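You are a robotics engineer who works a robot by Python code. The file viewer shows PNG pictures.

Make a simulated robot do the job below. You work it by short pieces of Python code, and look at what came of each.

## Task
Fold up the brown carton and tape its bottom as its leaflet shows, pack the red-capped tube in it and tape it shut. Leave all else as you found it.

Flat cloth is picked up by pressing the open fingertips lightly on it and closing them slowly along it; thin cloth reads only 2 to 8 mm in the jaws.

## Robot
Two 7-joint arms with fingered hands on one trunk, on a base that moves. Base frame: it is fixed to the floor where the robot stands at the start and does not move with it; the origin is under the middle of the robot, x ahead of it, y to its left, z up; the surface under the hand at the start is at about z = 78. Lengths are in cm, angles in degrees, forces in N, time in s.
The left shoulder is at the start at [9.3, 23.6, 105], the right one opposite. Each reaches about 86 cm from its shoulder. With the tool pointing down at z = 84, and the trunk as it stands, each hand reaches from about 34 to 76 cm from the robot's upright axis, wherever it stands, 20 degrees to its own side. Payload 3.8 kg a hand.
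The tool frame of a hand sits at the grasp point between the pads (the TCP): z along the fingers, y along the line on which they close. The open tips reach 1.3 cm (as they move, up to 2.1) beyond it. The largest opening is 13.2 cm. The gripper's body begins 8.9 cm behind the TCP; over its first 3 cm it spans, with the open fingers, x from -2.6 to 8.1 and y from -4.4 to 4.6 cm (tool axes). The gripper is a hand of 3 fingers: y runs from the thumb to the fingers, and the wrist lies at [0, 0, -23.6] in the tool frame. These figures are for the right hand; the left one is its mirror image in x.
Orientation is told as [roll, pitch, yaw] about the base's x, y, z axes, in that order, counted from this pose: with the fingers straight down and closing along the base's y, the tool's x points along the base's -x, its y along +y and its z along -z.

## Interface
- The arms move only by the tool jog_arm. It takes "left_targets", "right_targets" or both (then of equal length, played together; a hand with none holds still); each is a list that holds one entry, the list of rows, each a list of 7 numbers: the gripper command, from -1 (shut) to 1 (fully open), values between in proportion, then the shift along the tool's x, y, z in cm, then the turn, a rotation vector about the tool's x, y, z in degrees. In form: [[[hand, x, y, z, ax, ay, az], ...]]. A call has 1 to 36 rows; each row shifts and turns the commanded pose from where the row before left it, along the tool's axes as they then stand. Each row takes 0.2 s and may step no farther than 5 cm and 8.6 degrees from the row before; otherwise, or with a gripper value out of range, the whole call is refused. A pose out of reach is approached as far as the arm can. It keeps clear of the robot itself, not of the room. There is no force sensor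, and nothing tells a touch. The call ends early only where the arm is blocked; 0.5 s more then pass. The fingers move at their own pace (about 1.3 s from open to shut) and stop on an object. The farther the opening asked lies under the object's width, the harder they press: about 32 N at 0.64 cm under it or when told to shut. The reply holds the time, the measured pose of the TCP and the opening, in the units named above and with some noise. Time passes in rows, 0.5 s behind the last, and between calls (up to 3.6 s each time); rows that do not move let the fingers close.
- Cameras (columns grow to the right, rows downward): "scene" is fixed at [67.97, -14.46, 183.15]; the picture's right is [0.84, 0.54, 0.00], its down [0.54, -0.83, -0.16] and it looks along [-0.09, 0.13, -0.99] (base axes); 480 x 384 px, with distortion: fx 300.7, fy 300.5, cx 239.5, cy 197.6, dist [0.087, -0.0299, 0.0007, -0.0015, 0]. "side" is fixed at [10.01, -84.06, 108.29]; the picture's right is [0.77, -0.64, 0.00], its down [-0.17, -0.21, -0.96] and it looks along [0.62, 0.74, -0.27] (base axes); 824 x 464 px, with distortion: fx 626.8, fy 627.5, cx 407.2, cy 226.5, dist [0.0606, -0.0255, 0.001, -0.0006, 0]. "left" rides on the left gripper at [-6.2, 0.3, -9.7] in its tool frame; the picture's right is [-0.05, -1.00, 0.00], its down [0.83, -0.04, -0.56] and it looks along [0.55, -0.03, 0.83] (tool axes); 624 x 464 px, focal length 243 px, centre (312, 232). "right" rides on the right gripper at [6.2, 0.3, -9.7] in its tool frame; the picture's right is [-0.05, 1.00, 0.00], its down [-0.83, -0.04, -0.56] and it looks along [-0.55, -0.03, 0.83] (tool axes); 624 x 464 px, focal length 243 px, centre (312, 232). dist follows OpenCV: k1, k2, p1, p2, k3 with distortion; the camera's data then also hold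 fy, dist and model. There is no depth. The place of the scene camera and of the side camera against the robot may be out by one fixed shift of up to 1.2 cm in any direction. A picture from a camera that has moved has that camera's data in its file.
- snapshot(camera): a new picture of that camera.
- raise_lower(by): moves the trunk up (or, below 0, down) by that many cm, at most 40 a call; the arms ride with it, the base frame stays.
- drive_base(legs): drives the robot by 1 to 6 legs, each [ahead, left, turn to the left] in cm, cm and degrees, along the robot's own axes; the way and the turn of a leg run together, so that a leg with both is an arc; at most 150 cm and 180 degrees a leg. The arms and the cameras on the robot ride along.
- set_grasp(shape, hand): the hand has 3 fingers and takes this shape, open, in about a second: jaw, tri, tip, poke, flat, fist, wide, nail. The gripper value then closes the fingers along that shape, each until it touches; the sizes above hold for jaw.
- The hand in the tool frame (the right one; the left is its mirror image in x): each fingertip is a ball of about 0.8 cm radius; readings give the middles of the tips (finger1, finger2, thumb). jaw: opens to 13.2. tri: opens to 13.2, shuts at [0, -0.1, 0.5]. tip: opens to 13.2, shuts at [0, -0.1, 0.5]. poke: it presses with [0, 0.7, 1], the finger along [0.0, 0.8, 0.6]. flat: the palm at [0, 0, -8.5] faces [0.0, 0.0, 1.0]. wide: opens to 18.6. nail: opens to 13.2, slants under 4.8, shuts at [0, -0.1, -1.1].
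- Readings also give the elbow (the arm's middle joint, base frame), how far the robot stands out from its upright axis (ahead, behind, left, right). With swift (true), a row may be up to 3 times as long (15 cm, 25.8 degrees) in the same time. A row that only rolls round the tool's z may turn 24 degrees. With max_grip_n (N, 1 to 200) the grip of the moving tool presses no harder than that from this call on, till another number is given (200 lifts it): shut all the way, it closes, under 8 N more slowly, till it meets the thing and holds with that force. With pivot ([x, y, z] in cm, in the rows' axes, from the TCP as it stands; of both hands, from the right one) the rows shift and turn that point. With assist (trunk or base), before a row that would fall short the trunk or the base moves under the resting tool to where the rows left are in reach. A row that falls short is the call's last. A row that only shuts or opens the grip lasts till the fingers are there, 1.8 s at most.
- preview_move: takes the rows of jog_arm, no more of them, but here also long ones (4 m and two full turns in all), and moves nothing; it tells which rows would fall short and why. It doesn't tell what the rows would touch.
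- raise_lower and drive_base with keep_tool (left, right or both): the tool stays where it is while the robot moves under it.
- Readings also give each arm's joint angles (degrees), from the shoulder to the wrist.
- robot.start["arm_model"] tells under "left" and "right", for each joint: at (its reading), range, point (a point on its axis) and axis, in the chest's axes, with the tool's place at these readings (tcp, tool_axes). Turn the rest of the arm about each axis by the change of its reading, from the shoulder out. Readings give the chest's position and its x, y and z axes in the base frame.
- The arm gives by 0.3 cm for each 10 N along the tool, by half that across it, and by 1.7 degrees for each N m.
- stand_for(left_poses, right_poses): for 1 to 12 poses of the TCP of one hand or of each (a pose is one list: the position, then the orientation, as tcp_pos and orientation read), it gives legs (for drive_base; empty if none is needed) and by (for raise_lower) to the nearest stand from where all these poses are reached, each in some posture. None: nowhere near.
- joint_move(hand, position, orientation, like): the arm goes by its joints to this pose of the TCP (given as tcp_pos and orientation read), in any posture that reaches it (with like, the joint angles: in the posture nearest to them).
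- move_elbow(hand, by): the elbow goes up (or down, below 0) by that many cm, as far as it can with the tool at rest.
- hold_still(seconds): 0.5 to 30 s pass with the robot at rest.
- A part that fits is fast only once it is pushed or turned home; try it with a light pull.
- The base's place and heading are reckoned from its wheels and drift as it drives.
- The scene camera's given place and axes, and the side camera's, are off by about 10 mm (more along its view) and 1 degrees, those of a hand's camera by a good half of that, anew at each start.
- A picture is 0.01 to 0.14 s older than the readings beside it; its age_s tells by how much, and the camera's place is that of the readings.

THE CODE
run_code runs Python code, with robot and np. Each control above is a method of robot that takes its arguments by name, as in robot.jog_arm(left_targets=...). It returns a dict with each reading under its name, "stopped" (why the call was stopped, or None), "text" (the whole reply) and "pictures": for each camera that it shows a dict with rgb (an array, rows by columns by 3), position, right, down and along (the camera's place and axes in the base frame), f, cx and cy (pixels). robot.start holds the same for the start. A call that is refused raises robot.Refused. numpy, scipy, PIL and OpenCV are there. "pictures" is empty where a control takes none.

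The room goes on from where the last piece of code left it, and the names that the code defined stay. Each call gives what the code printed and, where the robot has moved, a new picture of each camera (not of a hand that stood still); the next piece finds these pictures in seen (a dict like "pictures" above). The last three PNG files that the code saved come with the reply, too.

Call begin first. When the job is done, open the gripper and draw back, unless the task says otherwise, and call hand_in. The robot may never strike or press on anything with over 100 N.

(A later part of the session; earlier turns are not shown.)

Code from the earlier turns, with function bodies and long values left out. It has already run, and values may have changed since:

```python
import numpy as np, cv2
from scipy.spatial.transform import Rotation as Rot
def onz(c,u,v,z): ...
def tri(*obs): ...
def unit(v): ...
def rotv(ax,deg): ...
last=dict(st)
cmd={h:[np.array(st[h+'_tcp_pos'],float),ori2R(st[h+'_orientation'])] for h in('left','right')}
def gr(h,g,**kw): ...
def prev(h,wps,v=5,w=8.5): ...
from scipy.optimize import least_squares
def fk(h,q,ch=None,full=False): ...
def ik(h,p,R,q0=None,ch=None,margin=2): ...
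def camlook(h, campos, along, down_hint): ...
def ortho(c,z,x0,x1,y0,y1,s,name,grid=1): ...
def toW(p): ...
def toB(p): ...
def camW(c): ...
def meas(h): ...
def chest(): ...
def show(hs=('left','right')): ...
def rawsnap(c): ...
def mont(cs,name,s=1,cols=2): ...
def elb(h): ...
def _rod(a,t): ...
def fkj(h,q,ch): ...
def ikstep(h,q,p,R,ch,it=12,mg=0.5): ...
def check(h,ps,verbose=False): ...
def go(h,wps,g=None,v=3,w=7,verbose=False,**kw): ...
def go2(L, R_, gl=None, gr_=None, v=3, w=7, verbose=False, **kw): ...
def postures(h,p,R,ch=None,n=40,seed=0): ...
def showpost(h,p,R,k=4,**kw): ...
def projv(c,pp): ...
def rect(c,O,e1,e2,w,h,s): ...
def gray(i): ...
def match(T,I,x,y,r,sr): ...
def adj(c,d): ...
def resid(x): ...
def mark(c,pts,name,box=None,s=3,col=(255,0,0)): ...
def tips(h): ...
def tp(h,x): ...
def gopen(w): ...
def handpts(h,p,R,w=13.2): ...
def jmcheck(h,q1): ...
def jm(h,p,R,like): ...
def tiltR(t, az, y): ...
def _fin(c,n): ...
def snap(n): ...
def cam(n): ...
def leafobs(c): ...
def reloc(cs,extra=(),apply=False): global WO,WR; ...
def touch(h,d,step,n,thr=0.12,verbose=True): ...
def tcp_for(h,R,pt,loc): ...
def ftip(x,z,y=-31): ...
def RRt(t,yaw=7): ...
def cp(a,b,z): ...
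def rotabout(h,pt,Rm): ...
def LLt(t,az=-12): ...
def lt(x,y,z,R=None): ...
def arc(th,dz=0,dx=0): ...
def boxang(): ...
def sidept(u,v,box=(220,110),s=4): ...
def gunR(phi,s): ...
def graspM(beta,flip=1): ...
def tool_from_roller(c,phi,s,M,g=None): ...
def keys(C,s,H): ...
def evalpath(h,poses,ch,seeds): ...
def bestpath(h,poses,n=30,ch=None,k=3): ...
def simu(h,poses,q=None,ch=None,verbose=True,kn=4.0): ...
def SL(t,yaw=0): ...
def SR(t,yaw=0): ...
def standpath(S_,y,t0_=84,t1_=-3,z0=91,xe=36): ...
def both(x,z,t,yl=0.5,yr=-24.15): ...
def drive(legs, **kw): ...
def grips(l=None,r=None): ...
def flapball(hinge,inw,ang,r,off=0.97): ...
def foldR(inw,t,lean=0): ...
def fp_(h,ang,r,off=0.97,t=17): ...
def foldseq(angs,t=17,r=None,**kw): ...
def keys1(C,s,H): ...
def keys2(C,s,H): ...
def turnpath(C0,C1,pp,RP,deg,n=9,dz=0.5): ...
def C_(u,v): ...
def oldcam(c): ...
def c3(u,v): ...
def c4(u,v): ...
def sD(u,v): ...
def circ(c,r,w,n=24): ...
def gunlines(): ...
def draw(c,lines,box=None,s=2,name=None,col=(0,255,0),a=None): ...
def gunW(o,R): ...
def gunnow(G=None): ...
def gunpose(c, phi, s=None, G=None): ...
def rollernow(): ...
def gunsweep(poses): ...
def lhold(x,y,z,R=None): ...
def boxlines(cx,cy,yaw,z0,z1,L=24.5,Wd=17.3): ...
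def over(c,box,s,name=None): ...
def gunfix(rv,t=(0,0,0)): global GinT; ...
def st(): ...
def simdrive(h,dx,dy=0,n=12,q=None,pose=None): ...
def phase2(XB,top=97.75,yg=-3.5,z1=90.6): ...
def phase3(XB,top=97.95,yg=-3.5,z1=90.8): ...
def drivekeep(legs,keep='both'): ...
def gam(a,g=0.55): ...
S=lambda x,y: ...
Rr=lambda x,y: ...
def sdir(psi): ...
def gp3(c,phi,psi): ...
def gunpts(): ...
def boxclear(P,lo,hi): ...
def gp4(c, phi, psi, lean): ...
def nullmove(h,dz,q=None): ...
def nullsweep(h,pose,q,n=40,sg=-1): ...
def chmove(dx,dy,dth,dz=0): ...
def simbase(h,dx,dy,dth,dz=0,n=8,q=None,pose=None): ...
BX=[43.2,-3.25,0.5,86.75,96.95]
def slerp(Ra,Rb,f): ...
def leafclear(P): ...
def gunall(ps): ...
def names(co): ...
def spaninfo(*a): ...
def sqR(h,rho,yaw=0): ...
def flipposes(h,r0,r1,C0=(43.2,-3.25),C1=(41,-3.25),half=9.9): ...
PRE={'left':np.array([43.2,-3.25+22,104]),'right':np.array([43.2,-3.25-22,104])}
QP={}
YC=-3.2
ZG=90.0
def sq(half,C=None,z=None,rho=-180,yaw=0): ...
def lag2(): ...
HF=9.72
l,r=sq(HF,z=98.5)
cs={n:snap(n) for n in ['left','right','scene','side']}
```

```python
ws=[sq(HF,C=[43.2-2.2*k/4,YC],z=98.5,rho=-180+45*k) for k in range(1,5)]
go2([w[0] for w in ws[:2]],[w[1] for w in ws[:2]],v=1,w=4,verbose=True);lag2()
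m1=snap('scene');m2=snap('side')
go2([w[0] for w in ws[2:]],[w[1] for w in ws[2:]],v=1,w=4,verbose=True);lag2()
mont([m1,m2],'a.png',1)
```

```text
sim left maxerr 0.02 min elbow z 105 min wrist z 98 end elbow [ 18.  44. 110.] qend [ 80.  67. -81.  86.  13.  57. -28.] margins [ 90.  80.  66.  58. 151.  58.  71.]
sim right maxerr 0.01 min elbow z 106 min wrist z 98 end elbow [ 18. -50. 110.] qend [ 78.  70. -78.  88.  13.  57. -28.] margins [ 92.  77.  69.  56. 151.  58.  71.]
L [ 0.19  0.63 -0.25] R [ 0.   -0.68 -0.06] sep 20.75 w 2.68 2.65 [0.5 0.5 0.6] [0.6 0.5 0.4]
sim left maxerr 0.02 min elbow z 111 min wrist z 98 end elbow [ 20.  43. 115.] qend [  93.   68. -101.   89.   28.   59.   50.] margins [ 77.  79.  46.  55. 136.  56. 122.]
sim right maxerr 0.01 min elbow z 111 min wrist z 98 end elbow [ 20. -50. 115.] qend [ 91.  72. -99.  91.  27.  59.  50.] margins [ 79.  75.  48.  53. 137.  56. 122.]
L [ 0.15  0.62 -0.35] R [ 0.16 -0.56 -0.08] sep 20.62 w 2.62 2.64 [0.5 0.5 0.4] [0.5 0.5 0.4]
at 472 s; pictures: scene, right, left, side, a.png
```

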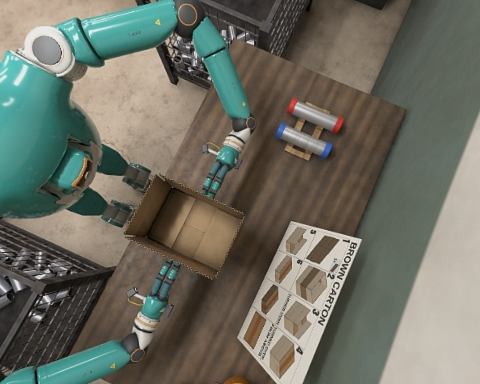

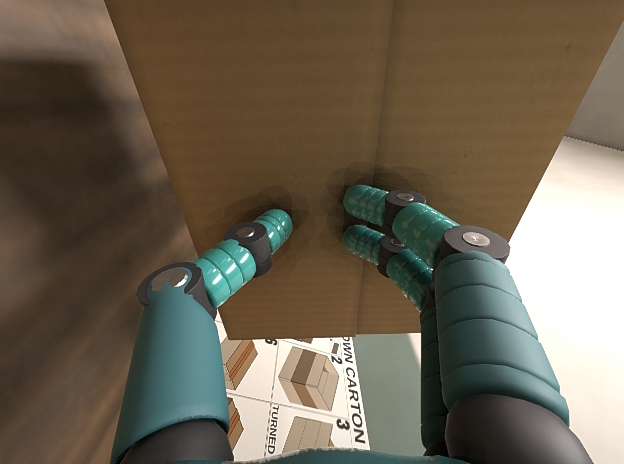

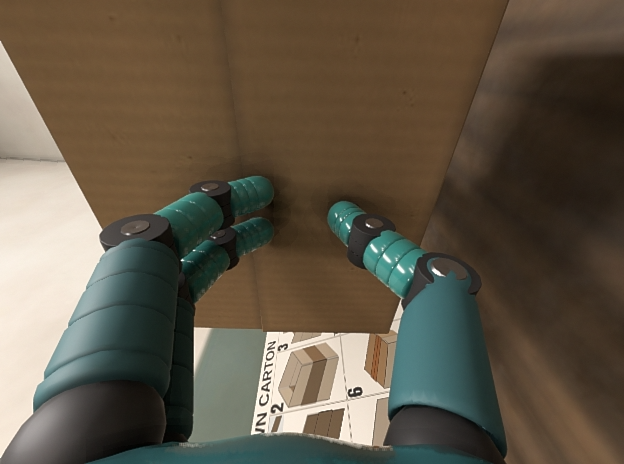

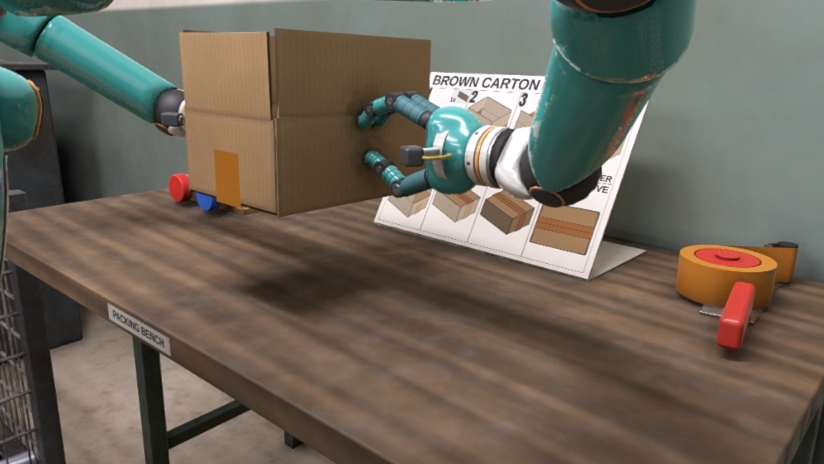

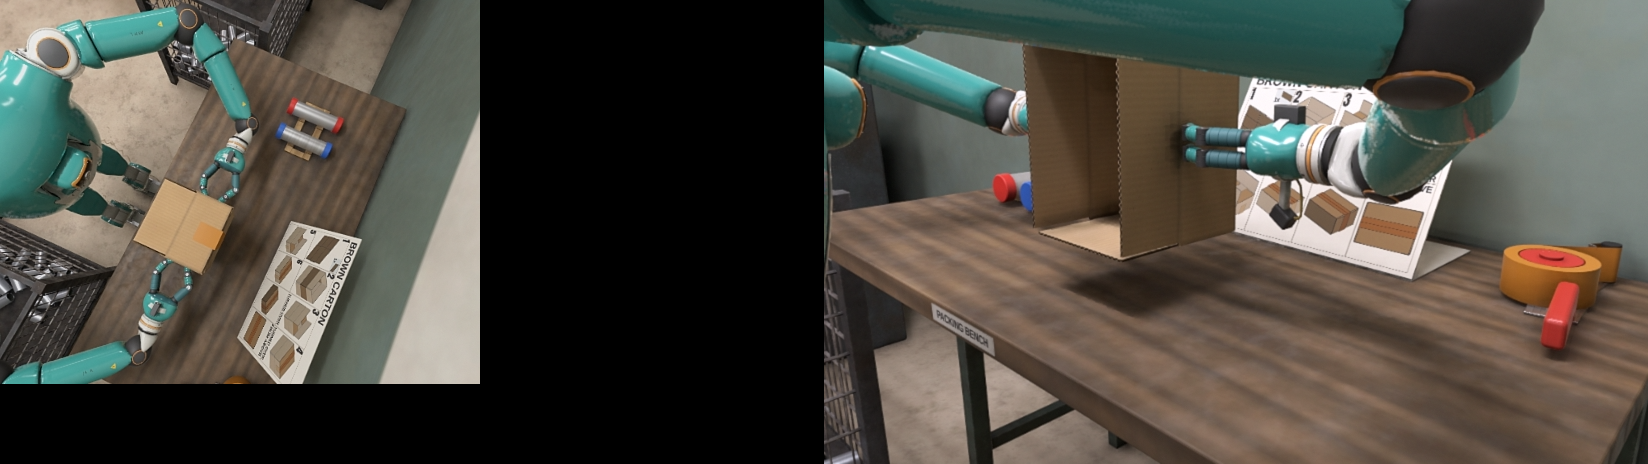

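```python
CB=[41.0,YC]
l,r=sq(HF,C=CB,z=86.2,rho=0);go2([l],[r],v=1.5,verbose=True);lag2()
for z in (85.6,85.2,84.9):
    l,r=sq(HF,C=CB,z=z,rho=0);go2([l],[r],v=.3);print(z,end=' ');lag2()
cs={n:snap(n) for n in ['side']}
BX=[41.0,-3.2,0,78.0,88.3]
draw(cs['side'],boxlines(*BX),(160,110,480,360),3.3,'a.png');
```

```text
sim left maxerr 0.00 min elbow z 107 min wrist z 86 end elbow [ 21.  40. 107.] qend [  81.   56. -102.   72.   28.   66.   41.] margins [ 78.  79.  45.  56. 136.  49. 123.]
sim right maxerr 0.00 min elbow z 107 min wrist z 86 end elbow [ 22. -46. 107.] qend [  79.   59. -101.   74.   28.   66.   40.] margins [ 80.  76.  46.  54. 136.  49. 124.]
L [ 0.14  0.49 -0.  ] R [ 0.18 -0.53 -0.15] sep 20.46 w 2.72 2.67 [0.5 0.6 0.4] [0.5 0.5 0.4]
85.6 L [ 0.13  0.69 -0.18] R [ 0.08 -0.54 -0.08] sep 20.67 w 2.63 2.41 [0.5 0.4 0.4] [0.6 0.5 0.4]
85.2 L [0.09 0.64 0.04] R [ 0.1  -0.49  0.05] sep 20.57 w 2.71 2.82 [0.5 0.7 0.4] [0.5 0.5 0.5]
84.9 L [0.04 0.49 0.01] R [-0.15 -0.53 -0.05] sep 20.46 w 2.57 2.24 [0.6 0.6 0.4] [0.1 0.3 0.1]
at 477 s; pictures: scene, right, left, side, a.png
```

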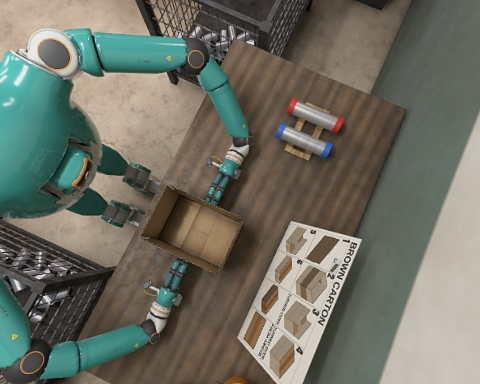

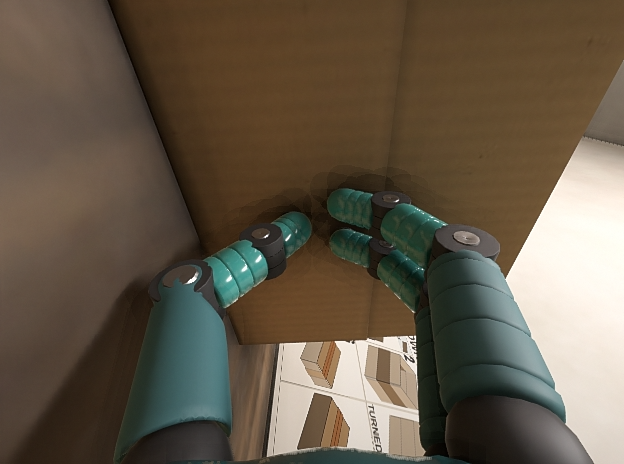

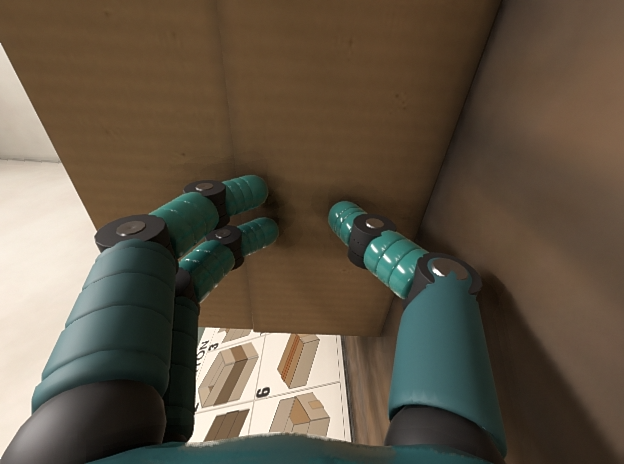

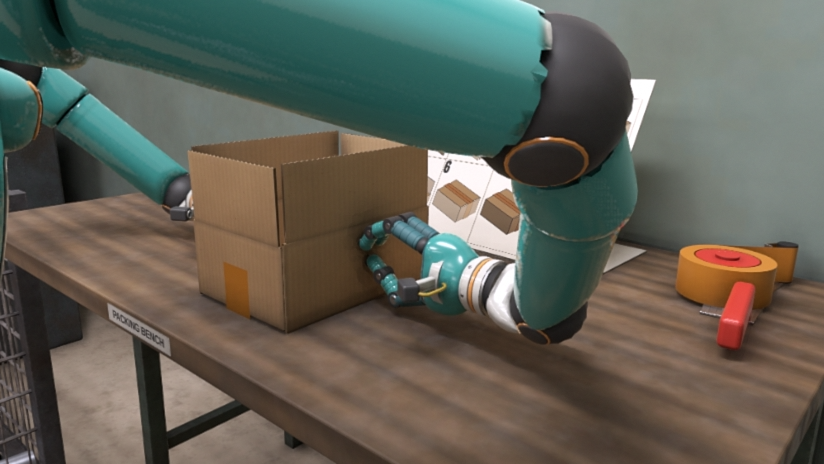

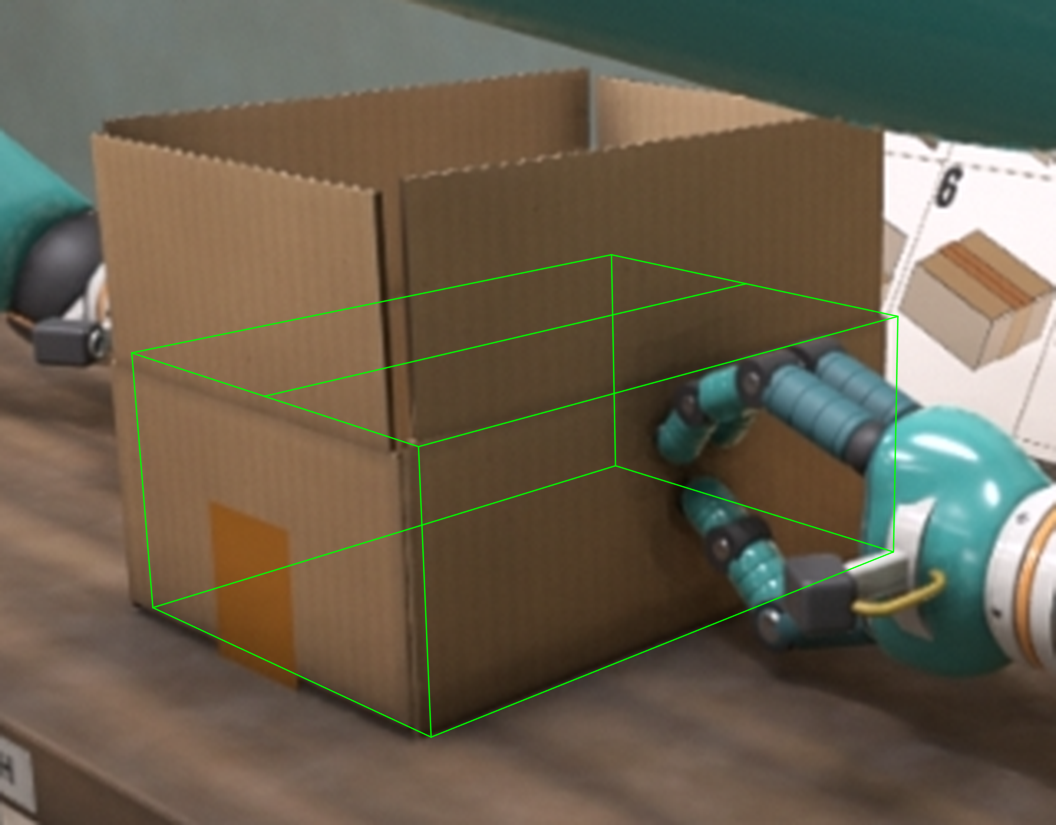

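```python
l,r=sq(11,C=CB,z=85.0,rho=0);go2([l],[r],v=.5)
ws=[sq(13,C=CB,z=86,rho=0),sq(16,C=CB,z=92,rho=0),sq(20,C=CB,z=104,rho=0)]
go2([w[0] for w in ws],[w[1] for w in ws],v=2.5);show()
cs={n:snap(n) for n in ['side','scene','left','right']}
draw(cs['side'],boxlines(*BX),(160,110,480,360),3.3,'a.png');draw(cs['scene'],boxlines(*BX),(120,160,270,300),6,'b.png');
```

```text
left [ 40.94  16.97 103.93] ori [ 90.    0.1 180. ] w 2.62 err [-0.06  0.17 -0.07] 0.1 J [96, 79, -103, 84, 24, 73, 58] elb [ 15.  47. 118.]
right [ 40.94 -23.26 103.92] ori [90.  -0.1 -0. ] w 2.6 err [-0.06 -0.06 -0.08] 0.1 J [94, 83, -101, 85, 23, 73, 58] elb [ 15. -53. 118.]
t 480.3 stopped None base [3.23, -22.11, 8.1] chest [ -7.83  -2.94 113.96]
at 480 s; pictures: scene, right, left, side, a.png, b.png
```

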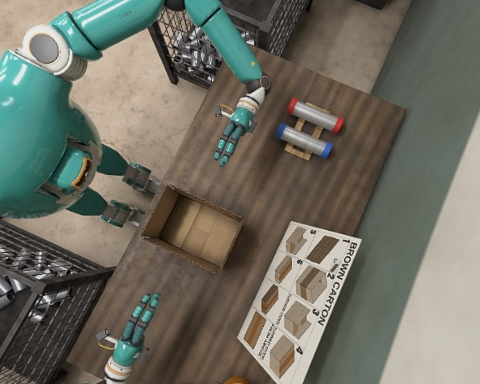

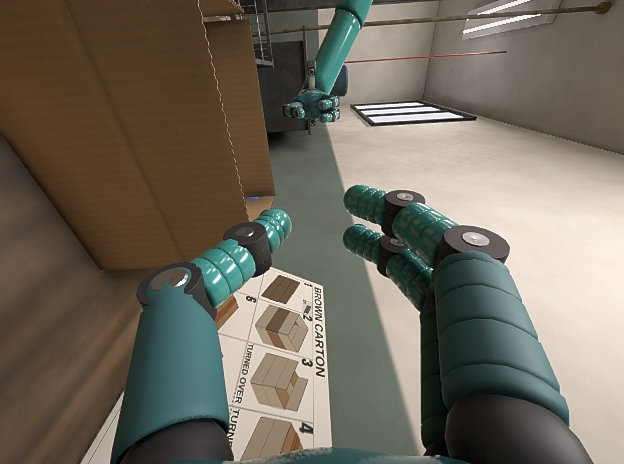

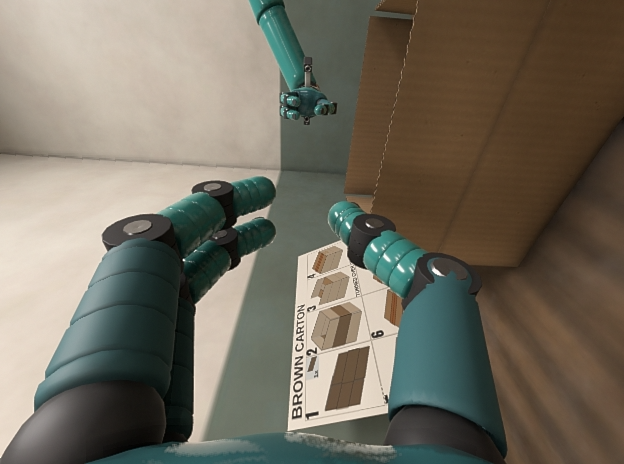

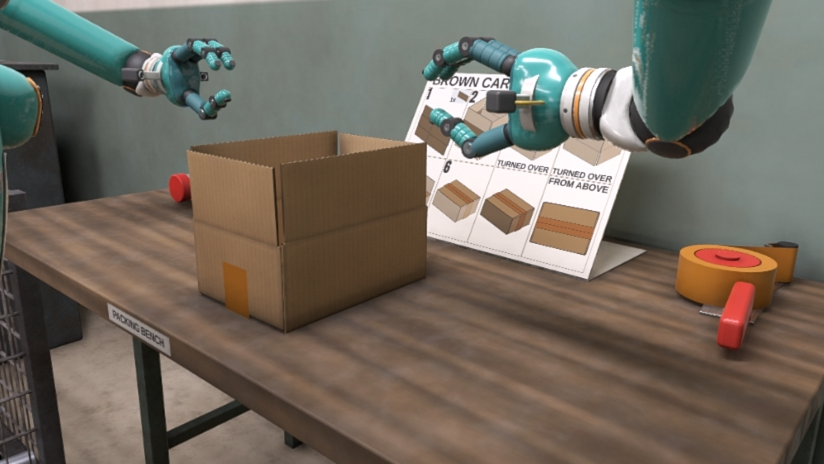

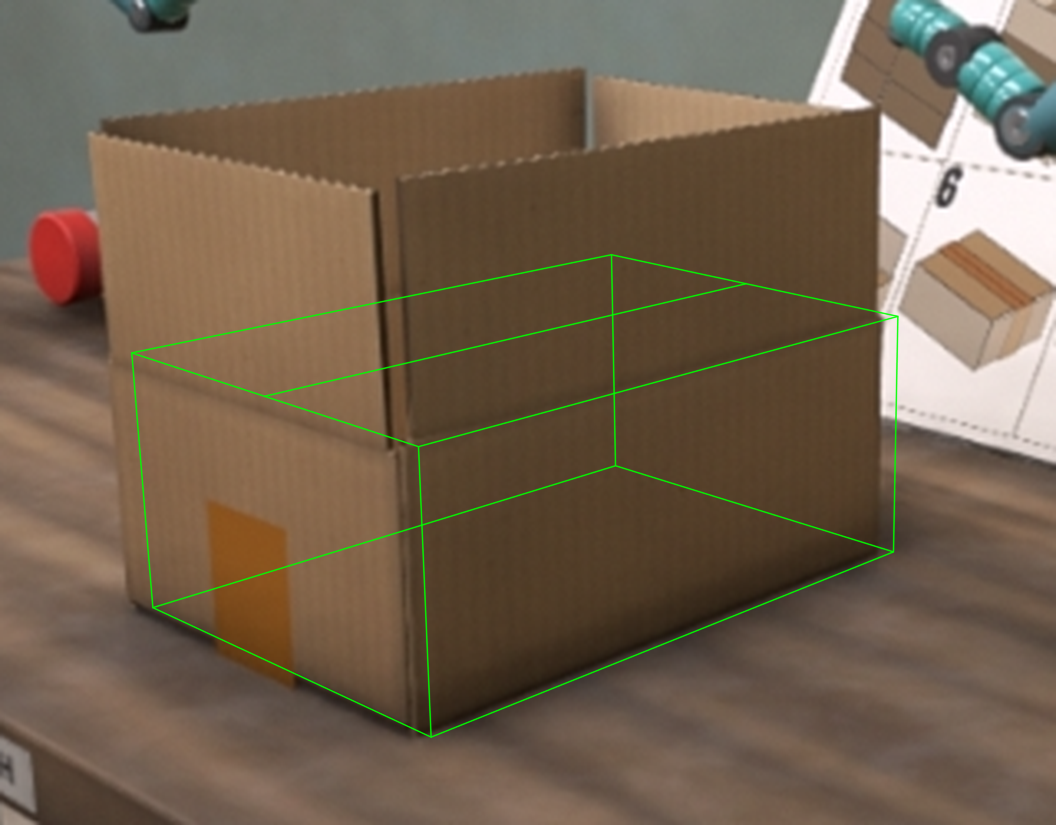

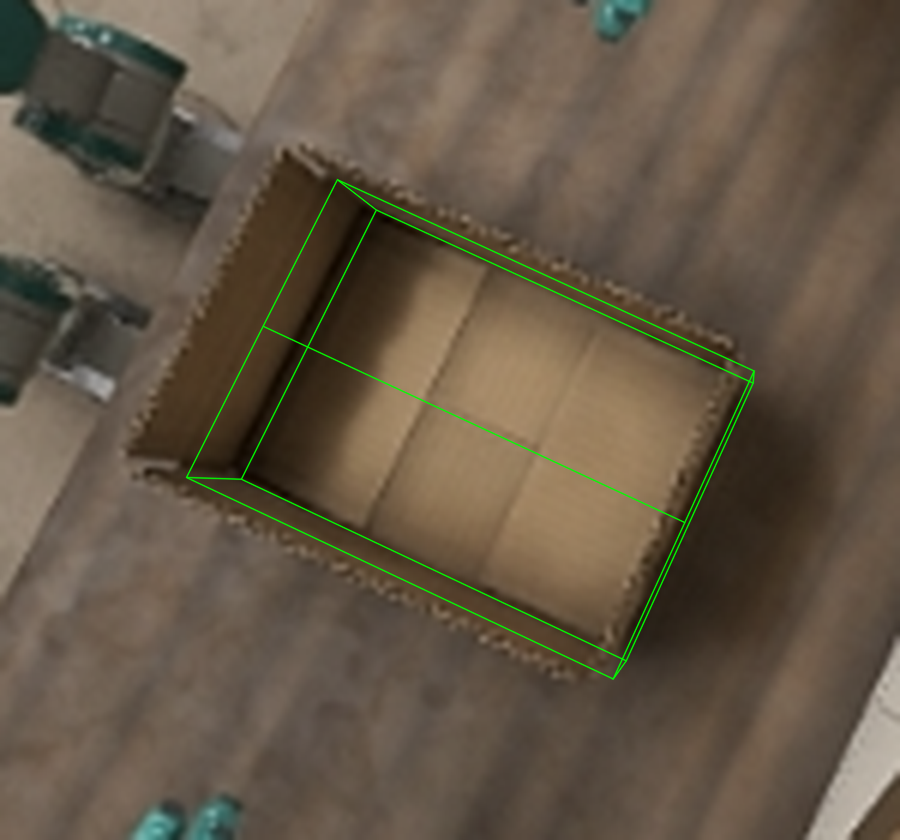

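```python
BX=[40.2,-3.1,0,78.0,88.3]
def getq(h,p,R,seed):
    chx=chest();q,e,ps_=ikstep(h,np.array(seed,float),np.array(p,float),R,(chx[0],Rot.from_matrix(chx[1]).as_matrix()),it=60);print(h,q.round(0),'e %.2f'%e,ps_[3].round(0),ps_[5].round(0));return q
PL=np.array([38,28,106.]);PR=np.array([38,-32,106.])
ql=getq('left',PL,SL(15),[91,85,-50,110,98,-96,-42]);qr=getq('right',PR,SR(15),[91,85,-50,110,98,-96,-42])
jmcheck('left',ql);jmcheck('right',qr);
```

```text
left [ 92.  87. -49. 113.  95. -94. -41.] e 0.00 [ 12.  49. 121.] [ 32.  28. 129.]
right [ 92.  88. -49. 116.  96. -94. -37.] e 0.00 [ 13. -54. 121.] [ 32. -32. 129.]
jm left hand box [26. 13. 96.] [ 62.  36. 119.] elbow minz 118 wrist minz 104
jm right hand box [ 26. -40.  96.] [ 61. -19. 119.] elbow minz 118 wrist minz 104
at 480 s; pictures: none, as the robot has not moved
```

```python
jm('left',PL,SL(15),ql);jm('right',PR,SR(15),qr)
drive([[8,5,0]]);gr('left',gopen(7.5))
cs={n:snap(n) for n in ['left','right','scene']};reloc([cs['left'],cs['right']],apply=True)
t1=snap('left')
go('left',[(np.array([58,48,96.]),SL(12))],v=3,verbose=True);t2=snap('left');show()
mark(t1,[],'a.png',(250,100,550,330),3.5);mark(t2,[],'b.png',(150,20,470,380),3);mark(cs['scene'],[],'c.png',(260,85,360,175),9)
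```

```text
Traceback (most recent call last):
  File "code154", line 1, in <module>
    jm('left',PL,SL(15),ql);jm('right',PR,SR(15),qr)
    ~~^^^^^^^^^^^^^^^^^^^^^
  File "code25", line 14, in jm
    r=upd(robot.joint_move(hand=h,position=[float(x) for x in toB(p)],orientation=[float(x) for x in R2ori(WR@R)],like=[float(x) for x in like]))
          ~~~~~~~~~~~~~~~~^^^^^^^^^^^^^^^^^^^^^^^^^^^^^^^^^^^^^^^^^^^^^^^^^^^^^^^^^^^^^^^^^^^^^^^^^^^^^^^^^^^^^^^^^^^^^^^^^^^^^^^^^^^^^^^^^^^^^^
Refused: it found no way there; nothing moved
at 480 s; pictures: scene, side
```

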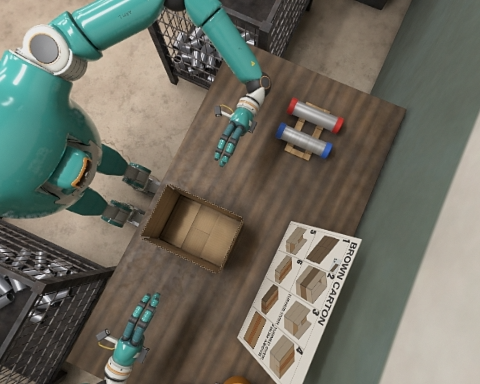

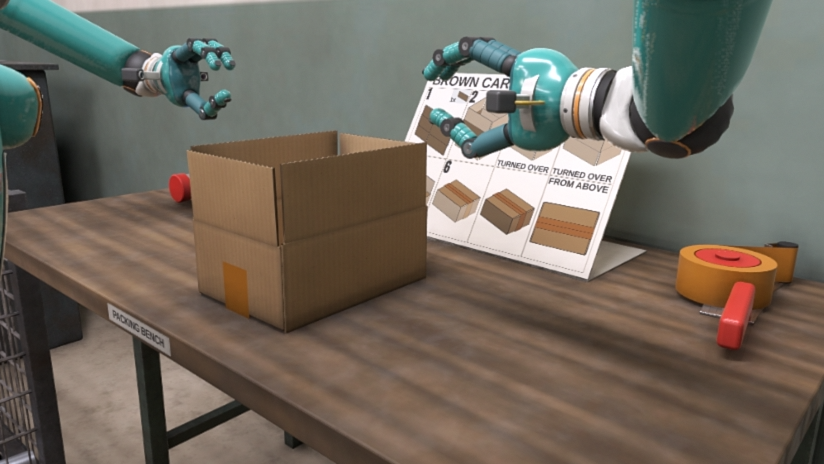

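```python
def jm2(h,p,R,q1,n=2):
    q0=np.array(last[h+'_joint angles']);chx=chest();chx=(chx[0],Rot.from_matrix(chx[1]).as_matrix())
    for k in range(1,n):
        q=q0+(np.array(q1)-q0)*k/n;pm,Rm=fkj(h,q,chx)[:2];print('via',pm.round(0),q.round(0));jm(h,pm,Rm,q)
    return jm(h,p,R,q1)
jm2('left',PL,SL(15),ql);jm2('right',PR,SR(15),qr);show()
drive([[8,5,0]]);gr('left',gopen(7.5))
cs={n:snap(n) for n in ['left','right','scene']};reloc([cs['left'],cs['right']],apply=True)
t1=snap('left')
go('left',[(np.array([58,48,96.]),SL(12))],v=3,verbose=True);t2=snap('left');show()
mark(t1,[],'a.png',(250,100,550,330),3.5);mark(t2,[],'b.png',(150,20,470,380),3);mark(cs['scene'],[],'c.png',(260,85,360,175),9);
```

```text
via [ 60.  22. 110.] [ 94.  83. -76.  99.  60. -10.   9.]
via [ 59. -26. 109.] [ 94.  86. -76. 101.  60. -11.  11.]
left [ 37.95  27.97 106.02] ori [ -0.1  15.1 179.8] w 2.62 err [-0.05 -0.03  0.02] 0.3 J [92, 87, -47, 113, 96, -96, -41] elb [ 12.  48. 120.]
right [ 37.97 -32.07 106.03] ori [  0.1 -15.2   0.2] w 2.58 err [-0.03 -0.07  0.03] 0.3 J [94, 89, -48, 116, 97, -95, -37] elb [ 13. -54. 121.]
t 491.1 stopped None base [3.23, -22.11, 8.1] chest [ -7.56  -3.07 113.26]
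reloc n 39 dx,dy,dyaw,dz [ 0.19  0.09 -0.17  0.14] res 0.63
sim left maxerr 0.00 min elbow z 115 min wrist z 119 end elbow [ 24.  52. 115.] qend [ 85.  77. -54.  71.  87. -86. -77.] margins [80. 60. 93. 34. 70. 21. 95.]
left [57.9  48.09 95.97] ori [  0.   12.  179.8] w 7.48 err [-0.1   0.09 -0.03] 0.2 J [84, 77, -52, 71, 86, -86, -77] elb [ 23.  52. 115.]
right [ 45.65 -26.76 106.03] ori [  0.1 -15.1   0.3] w 2.58 err [-0.22 -0.06  0.09] 0.0 J [94, 89, -49, 116, 97, -95, -37] elb [ 21. -48. 121.]
t 495.6 stopped None base [10.46, -15.92, 8.5] chest [  0.15   2.2  113.31]
at 496 s; pictures: scene, right, left, side, a.png, b.png, c.png
```

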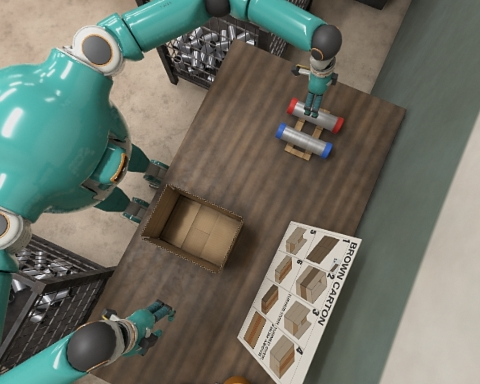

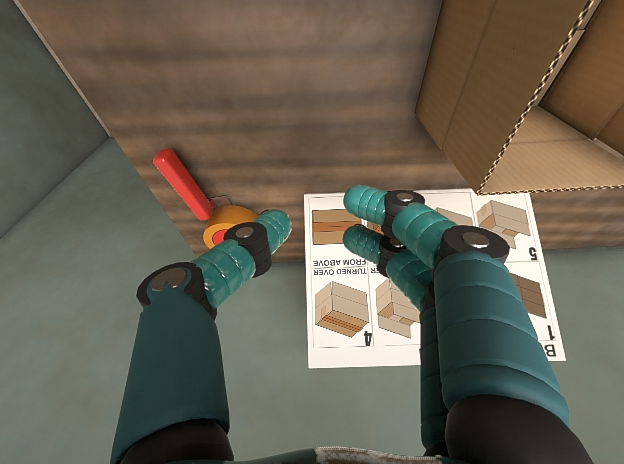

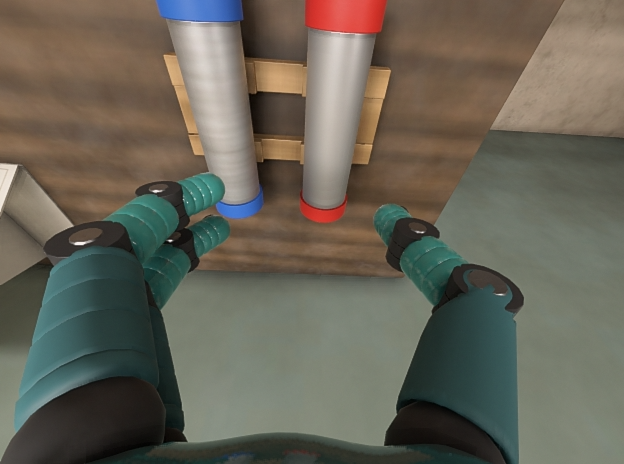

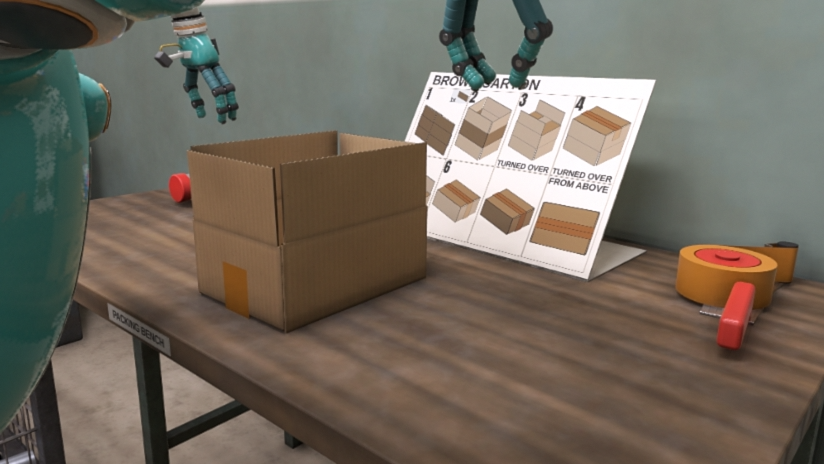

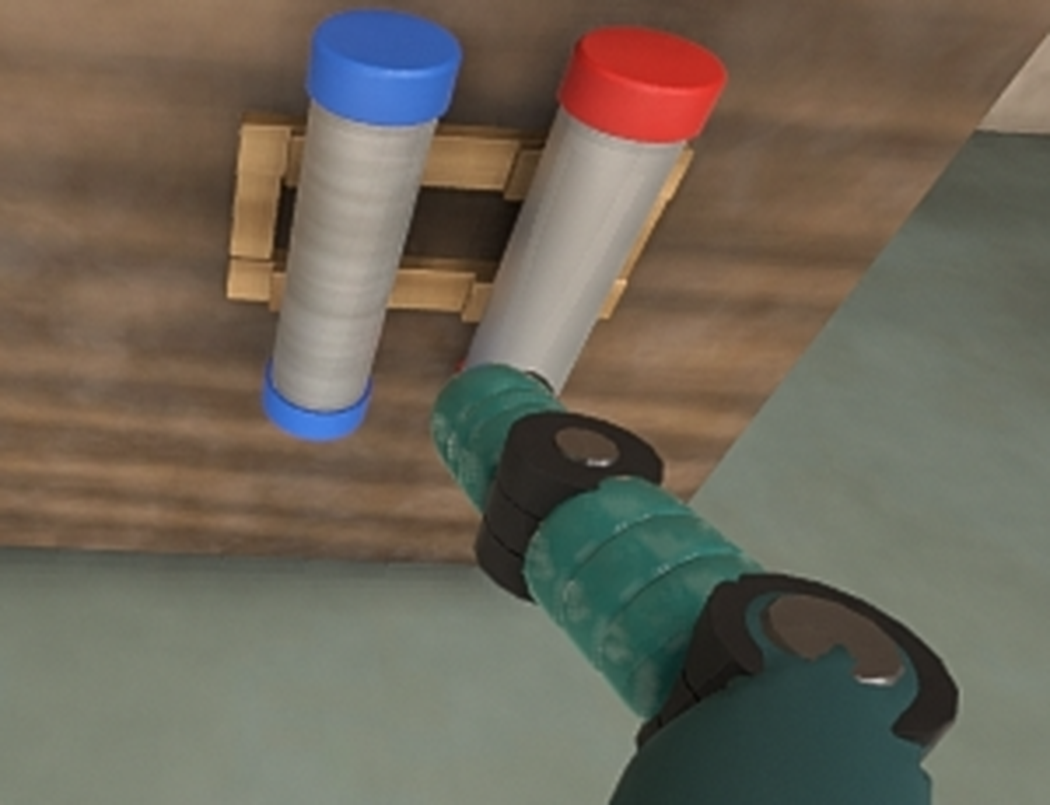

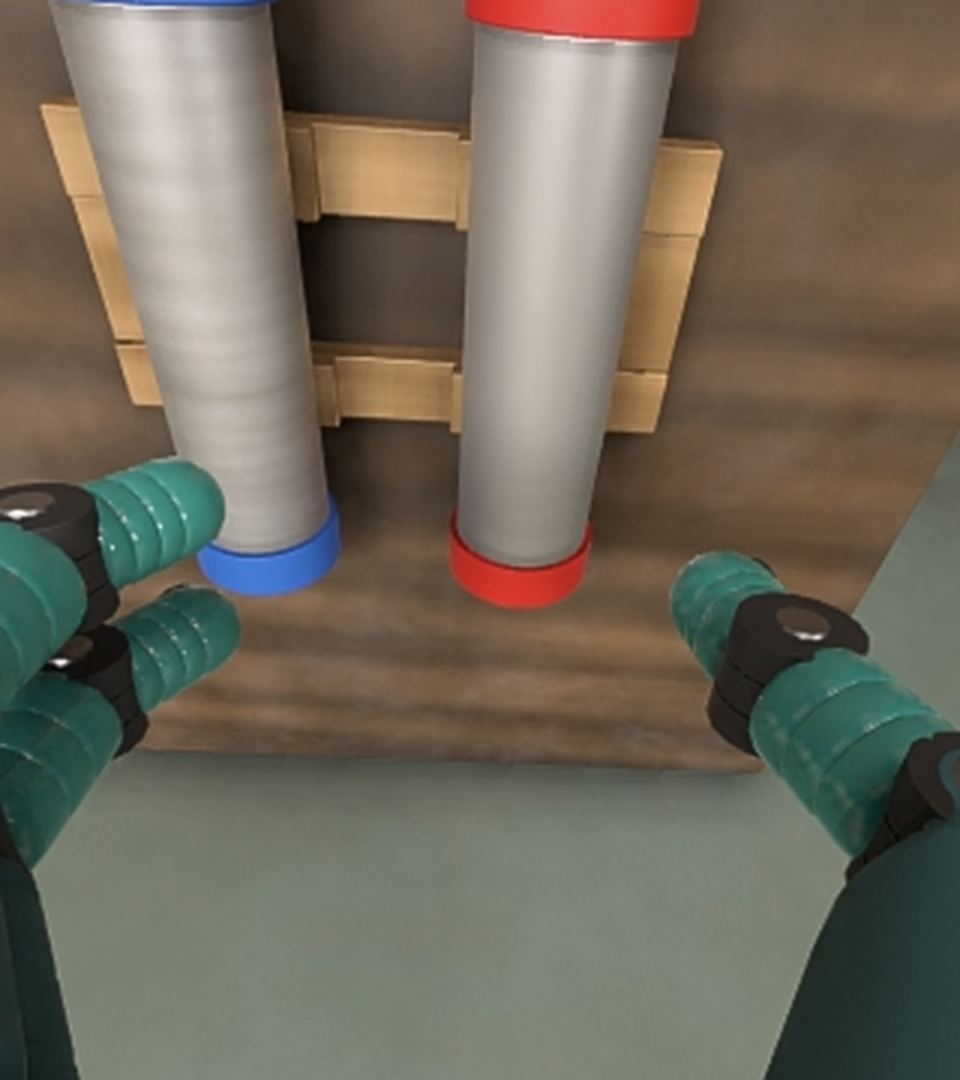

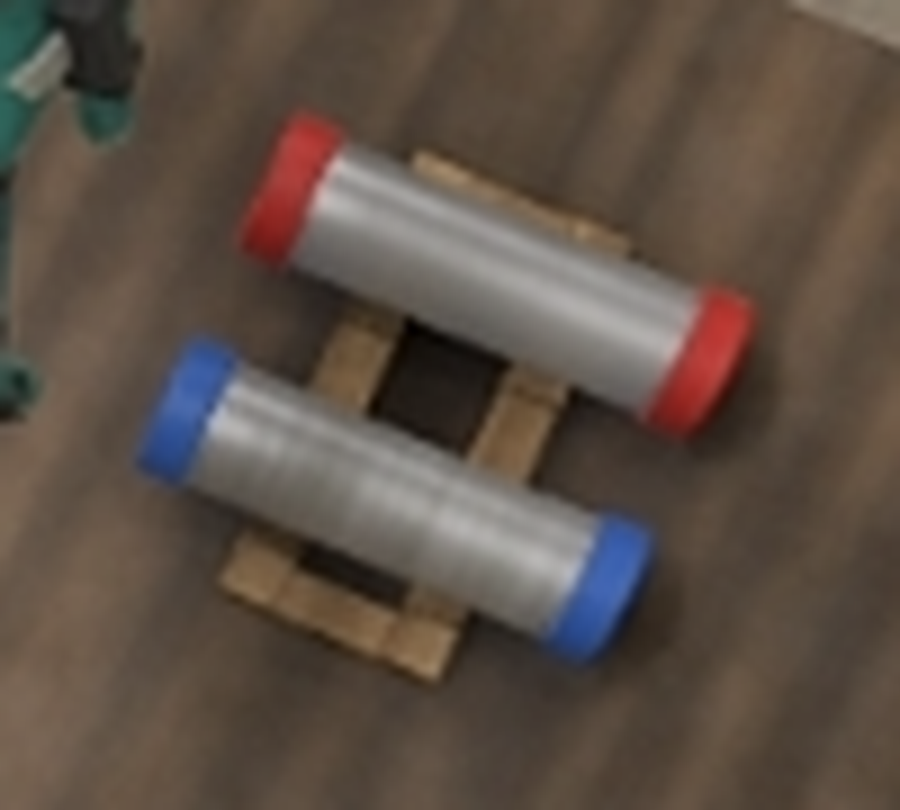

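```python
s0=cs['scene'];sd_=snap('side')
T1=lambda x,y:(t1,250+x/3.5-.5,100+y/3.5-.5);T2=lambda x,y:(t2,150+x/3-.5,20+y/3-.5);SC=lambda x,y:(s0,260+x/9-.5,85+y/9-.5)
print('near face',tri(T1(651,63),SC(279,183)))
print('blue near',tri(T1(388,42),SC(176,407)))
print('rack near-left corner',tri(T1(243,125),T2(42,104)),'far-left',tri(T1(228,298),T2(133,403)),'far-right',tri(T1(610,318),T2(655,431)))
def cyl(a,b,r,n=24):
    d=unit(b-a);e1=unit(np.cross(d,[0,0,1]));e2=np.cross(d,e1);t=np.linspace(0,2*np.pi,n+1)
    return [c+r*(np.cos(t)[:,None]*e1+np.sin(t)[:,None]*e2) for c in(a,b)]
def tubelines(a,b,rc=2.75,rt=2.5,cl=1.8):
    d=unit(b-a);return cyl(a,a+cl*d,rc)+cyl(b-cl*d,b,rc)+cyl(a+cl*d,b-cl*d,rt)
ta=tri(T1(651,63),SC(279,183))[0];tb=onz(s0,*SC(716,370)[1:],ta[2]);print(ta,tb,np.linalg.norm(tb-ta))
mont([draw(t1,tubelines(ta,tb),(350,100,480,230),5),draw(t2,tubelines(ta,tb),(230,0,460,230),650/230),draw(s0,tubelines(ta,tb),(280,85,350,155),650/70)],'a.png',1,3)
```

```text
near face (array([50.42, 50.84, 80.53]), [0.07, 0.07])
blue near (array([50.43, 40.6 , 80.47]), [0.05, 0.05])
rack near-left corner (array([54.73, 35.38, 79.21]), [0.1, 0.1]) far-left (array([64.  , 35.39, 79.38]), [0.07, 0.07]) far-right (array([63.81, 55.35, 79.33]), [0.07, 0.07])
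[50.42 50.84 80.53] [69.06 50.59 80.53] 18.646200288544964
at 496 s; pictures: a.png
```

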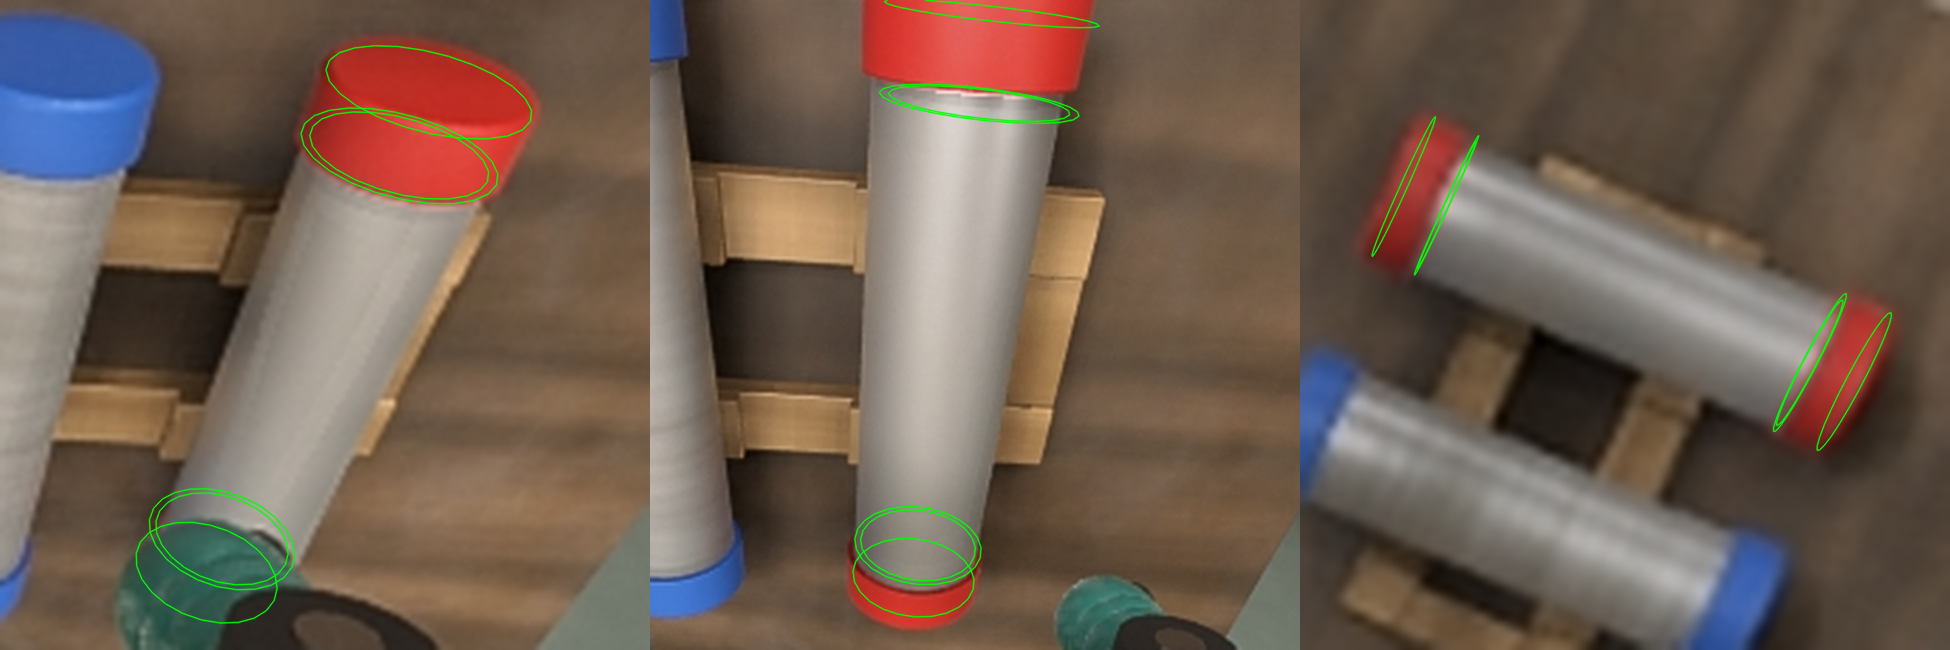

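```python
def rayof(c,u,v): return unit(onz(c,u,v,70.0)-c['position'])
sil=[T2(477,35),T2(458,510),T2(676,50),T2(592,520),T1(560,115),T1(470,360),T1(683,147),T1(562,390)]
def fcy(x):
    a=np.array([60,x[0],x[1]]);d=unit([1,x[2],0])
    return [abs(np.dot(a-c['position'],unit(np.cross(d,rayof(c,u,v)))))-x[3] for c,u,v in sil]
s_=least_squares(fcy,[50.5,81.5,0,2.5]);print(s_.x,np.round(s_.fun,2))
ty,tz,tk,tr=s_.x
a_=onz(s0,*SC(276,182)[1:],tz);b_=onz(s0,*SC(718,371)[1:],tz);print(a_,b_,onz(t1,*T1(651,63)[1:],tz))
ta=np.array([50.2,ty-9.8*tk,tz]);tb=np.array([68.9,ty+8.9*tk,tz])
mont([draw(t1,tubelines(ta,tb,tr+.25,tr),(350,100,480,230),5),draw(t2,tubelines(ta,tb,tr+.25,tr),(230,0,460,230),650/230),draw(sd_,tubelines(ta,tb,tr+.25,tr),(155,160,215,220),650/60)],'a.png',1,3)
```

```text
[50.45 81.68  0.01  2.46] [-0.05  0.14 -0.    0.11 -0.01 -0.07 -0.07 -0.04]
[50.36 50.17 81.68] [69.   50.01 81.68] [49.95 50.32 81.68]
at 496 s; pictures: a.png
```

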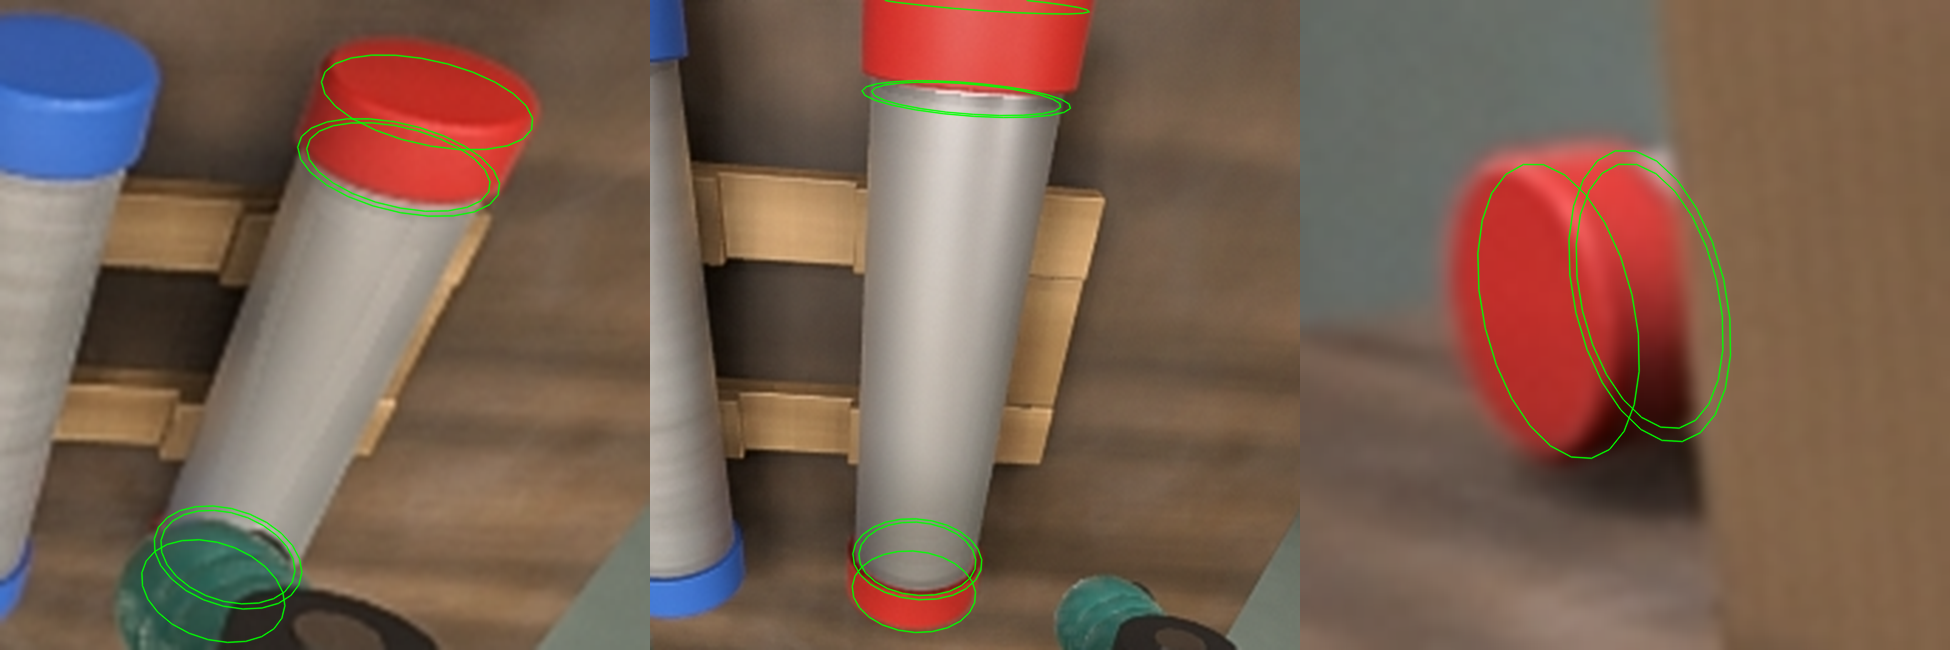

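```python
drive([[2.5,6,0]])
TC=np.array([59.3,50.45,81.75]);RT=SL(2,0.5)
go('left',[(TC+[0,0,8],RT)],v=2,verbose=True);show(['left'])
t3=snap('left');ta=TC-[9.5,0.1,0];tb=TC+[9.5,0.1,0]
draw(t3,tubelines(ta,tb,2.8,2.5),(120,0,520,330),2.6,'a.png');print(last['left_fingertips'])
```

```text
sim left maxerr 0.00 min elbow z 112 min wrist z 113 end elbow [ 29.  55. 112.] qend [ 84.  68. -56.  66.  85. -91. -75.] margins [86. 72. 91. 64. 78. 24. 96.]
left [59.35 50.44 90.02] ori [  -0.2    1.9 -179.6] w 7.48 err [ 0.05 -0.01  0.27] 0.2 J [84, 68, -55, 66, 85, -91, -75] elb [ 29.  55. 112.]
t 498.4 stopped None base [11.78, -9.64, 8.7] chest [  2.55   7.9  113.3 ]
[[-1.23, 4.57, 0.46], [1.14, 4.47, 0.5], [0.03, -4.59, 0.4]]
at 498 s; pictures: scene, right, left, side, a.png
```

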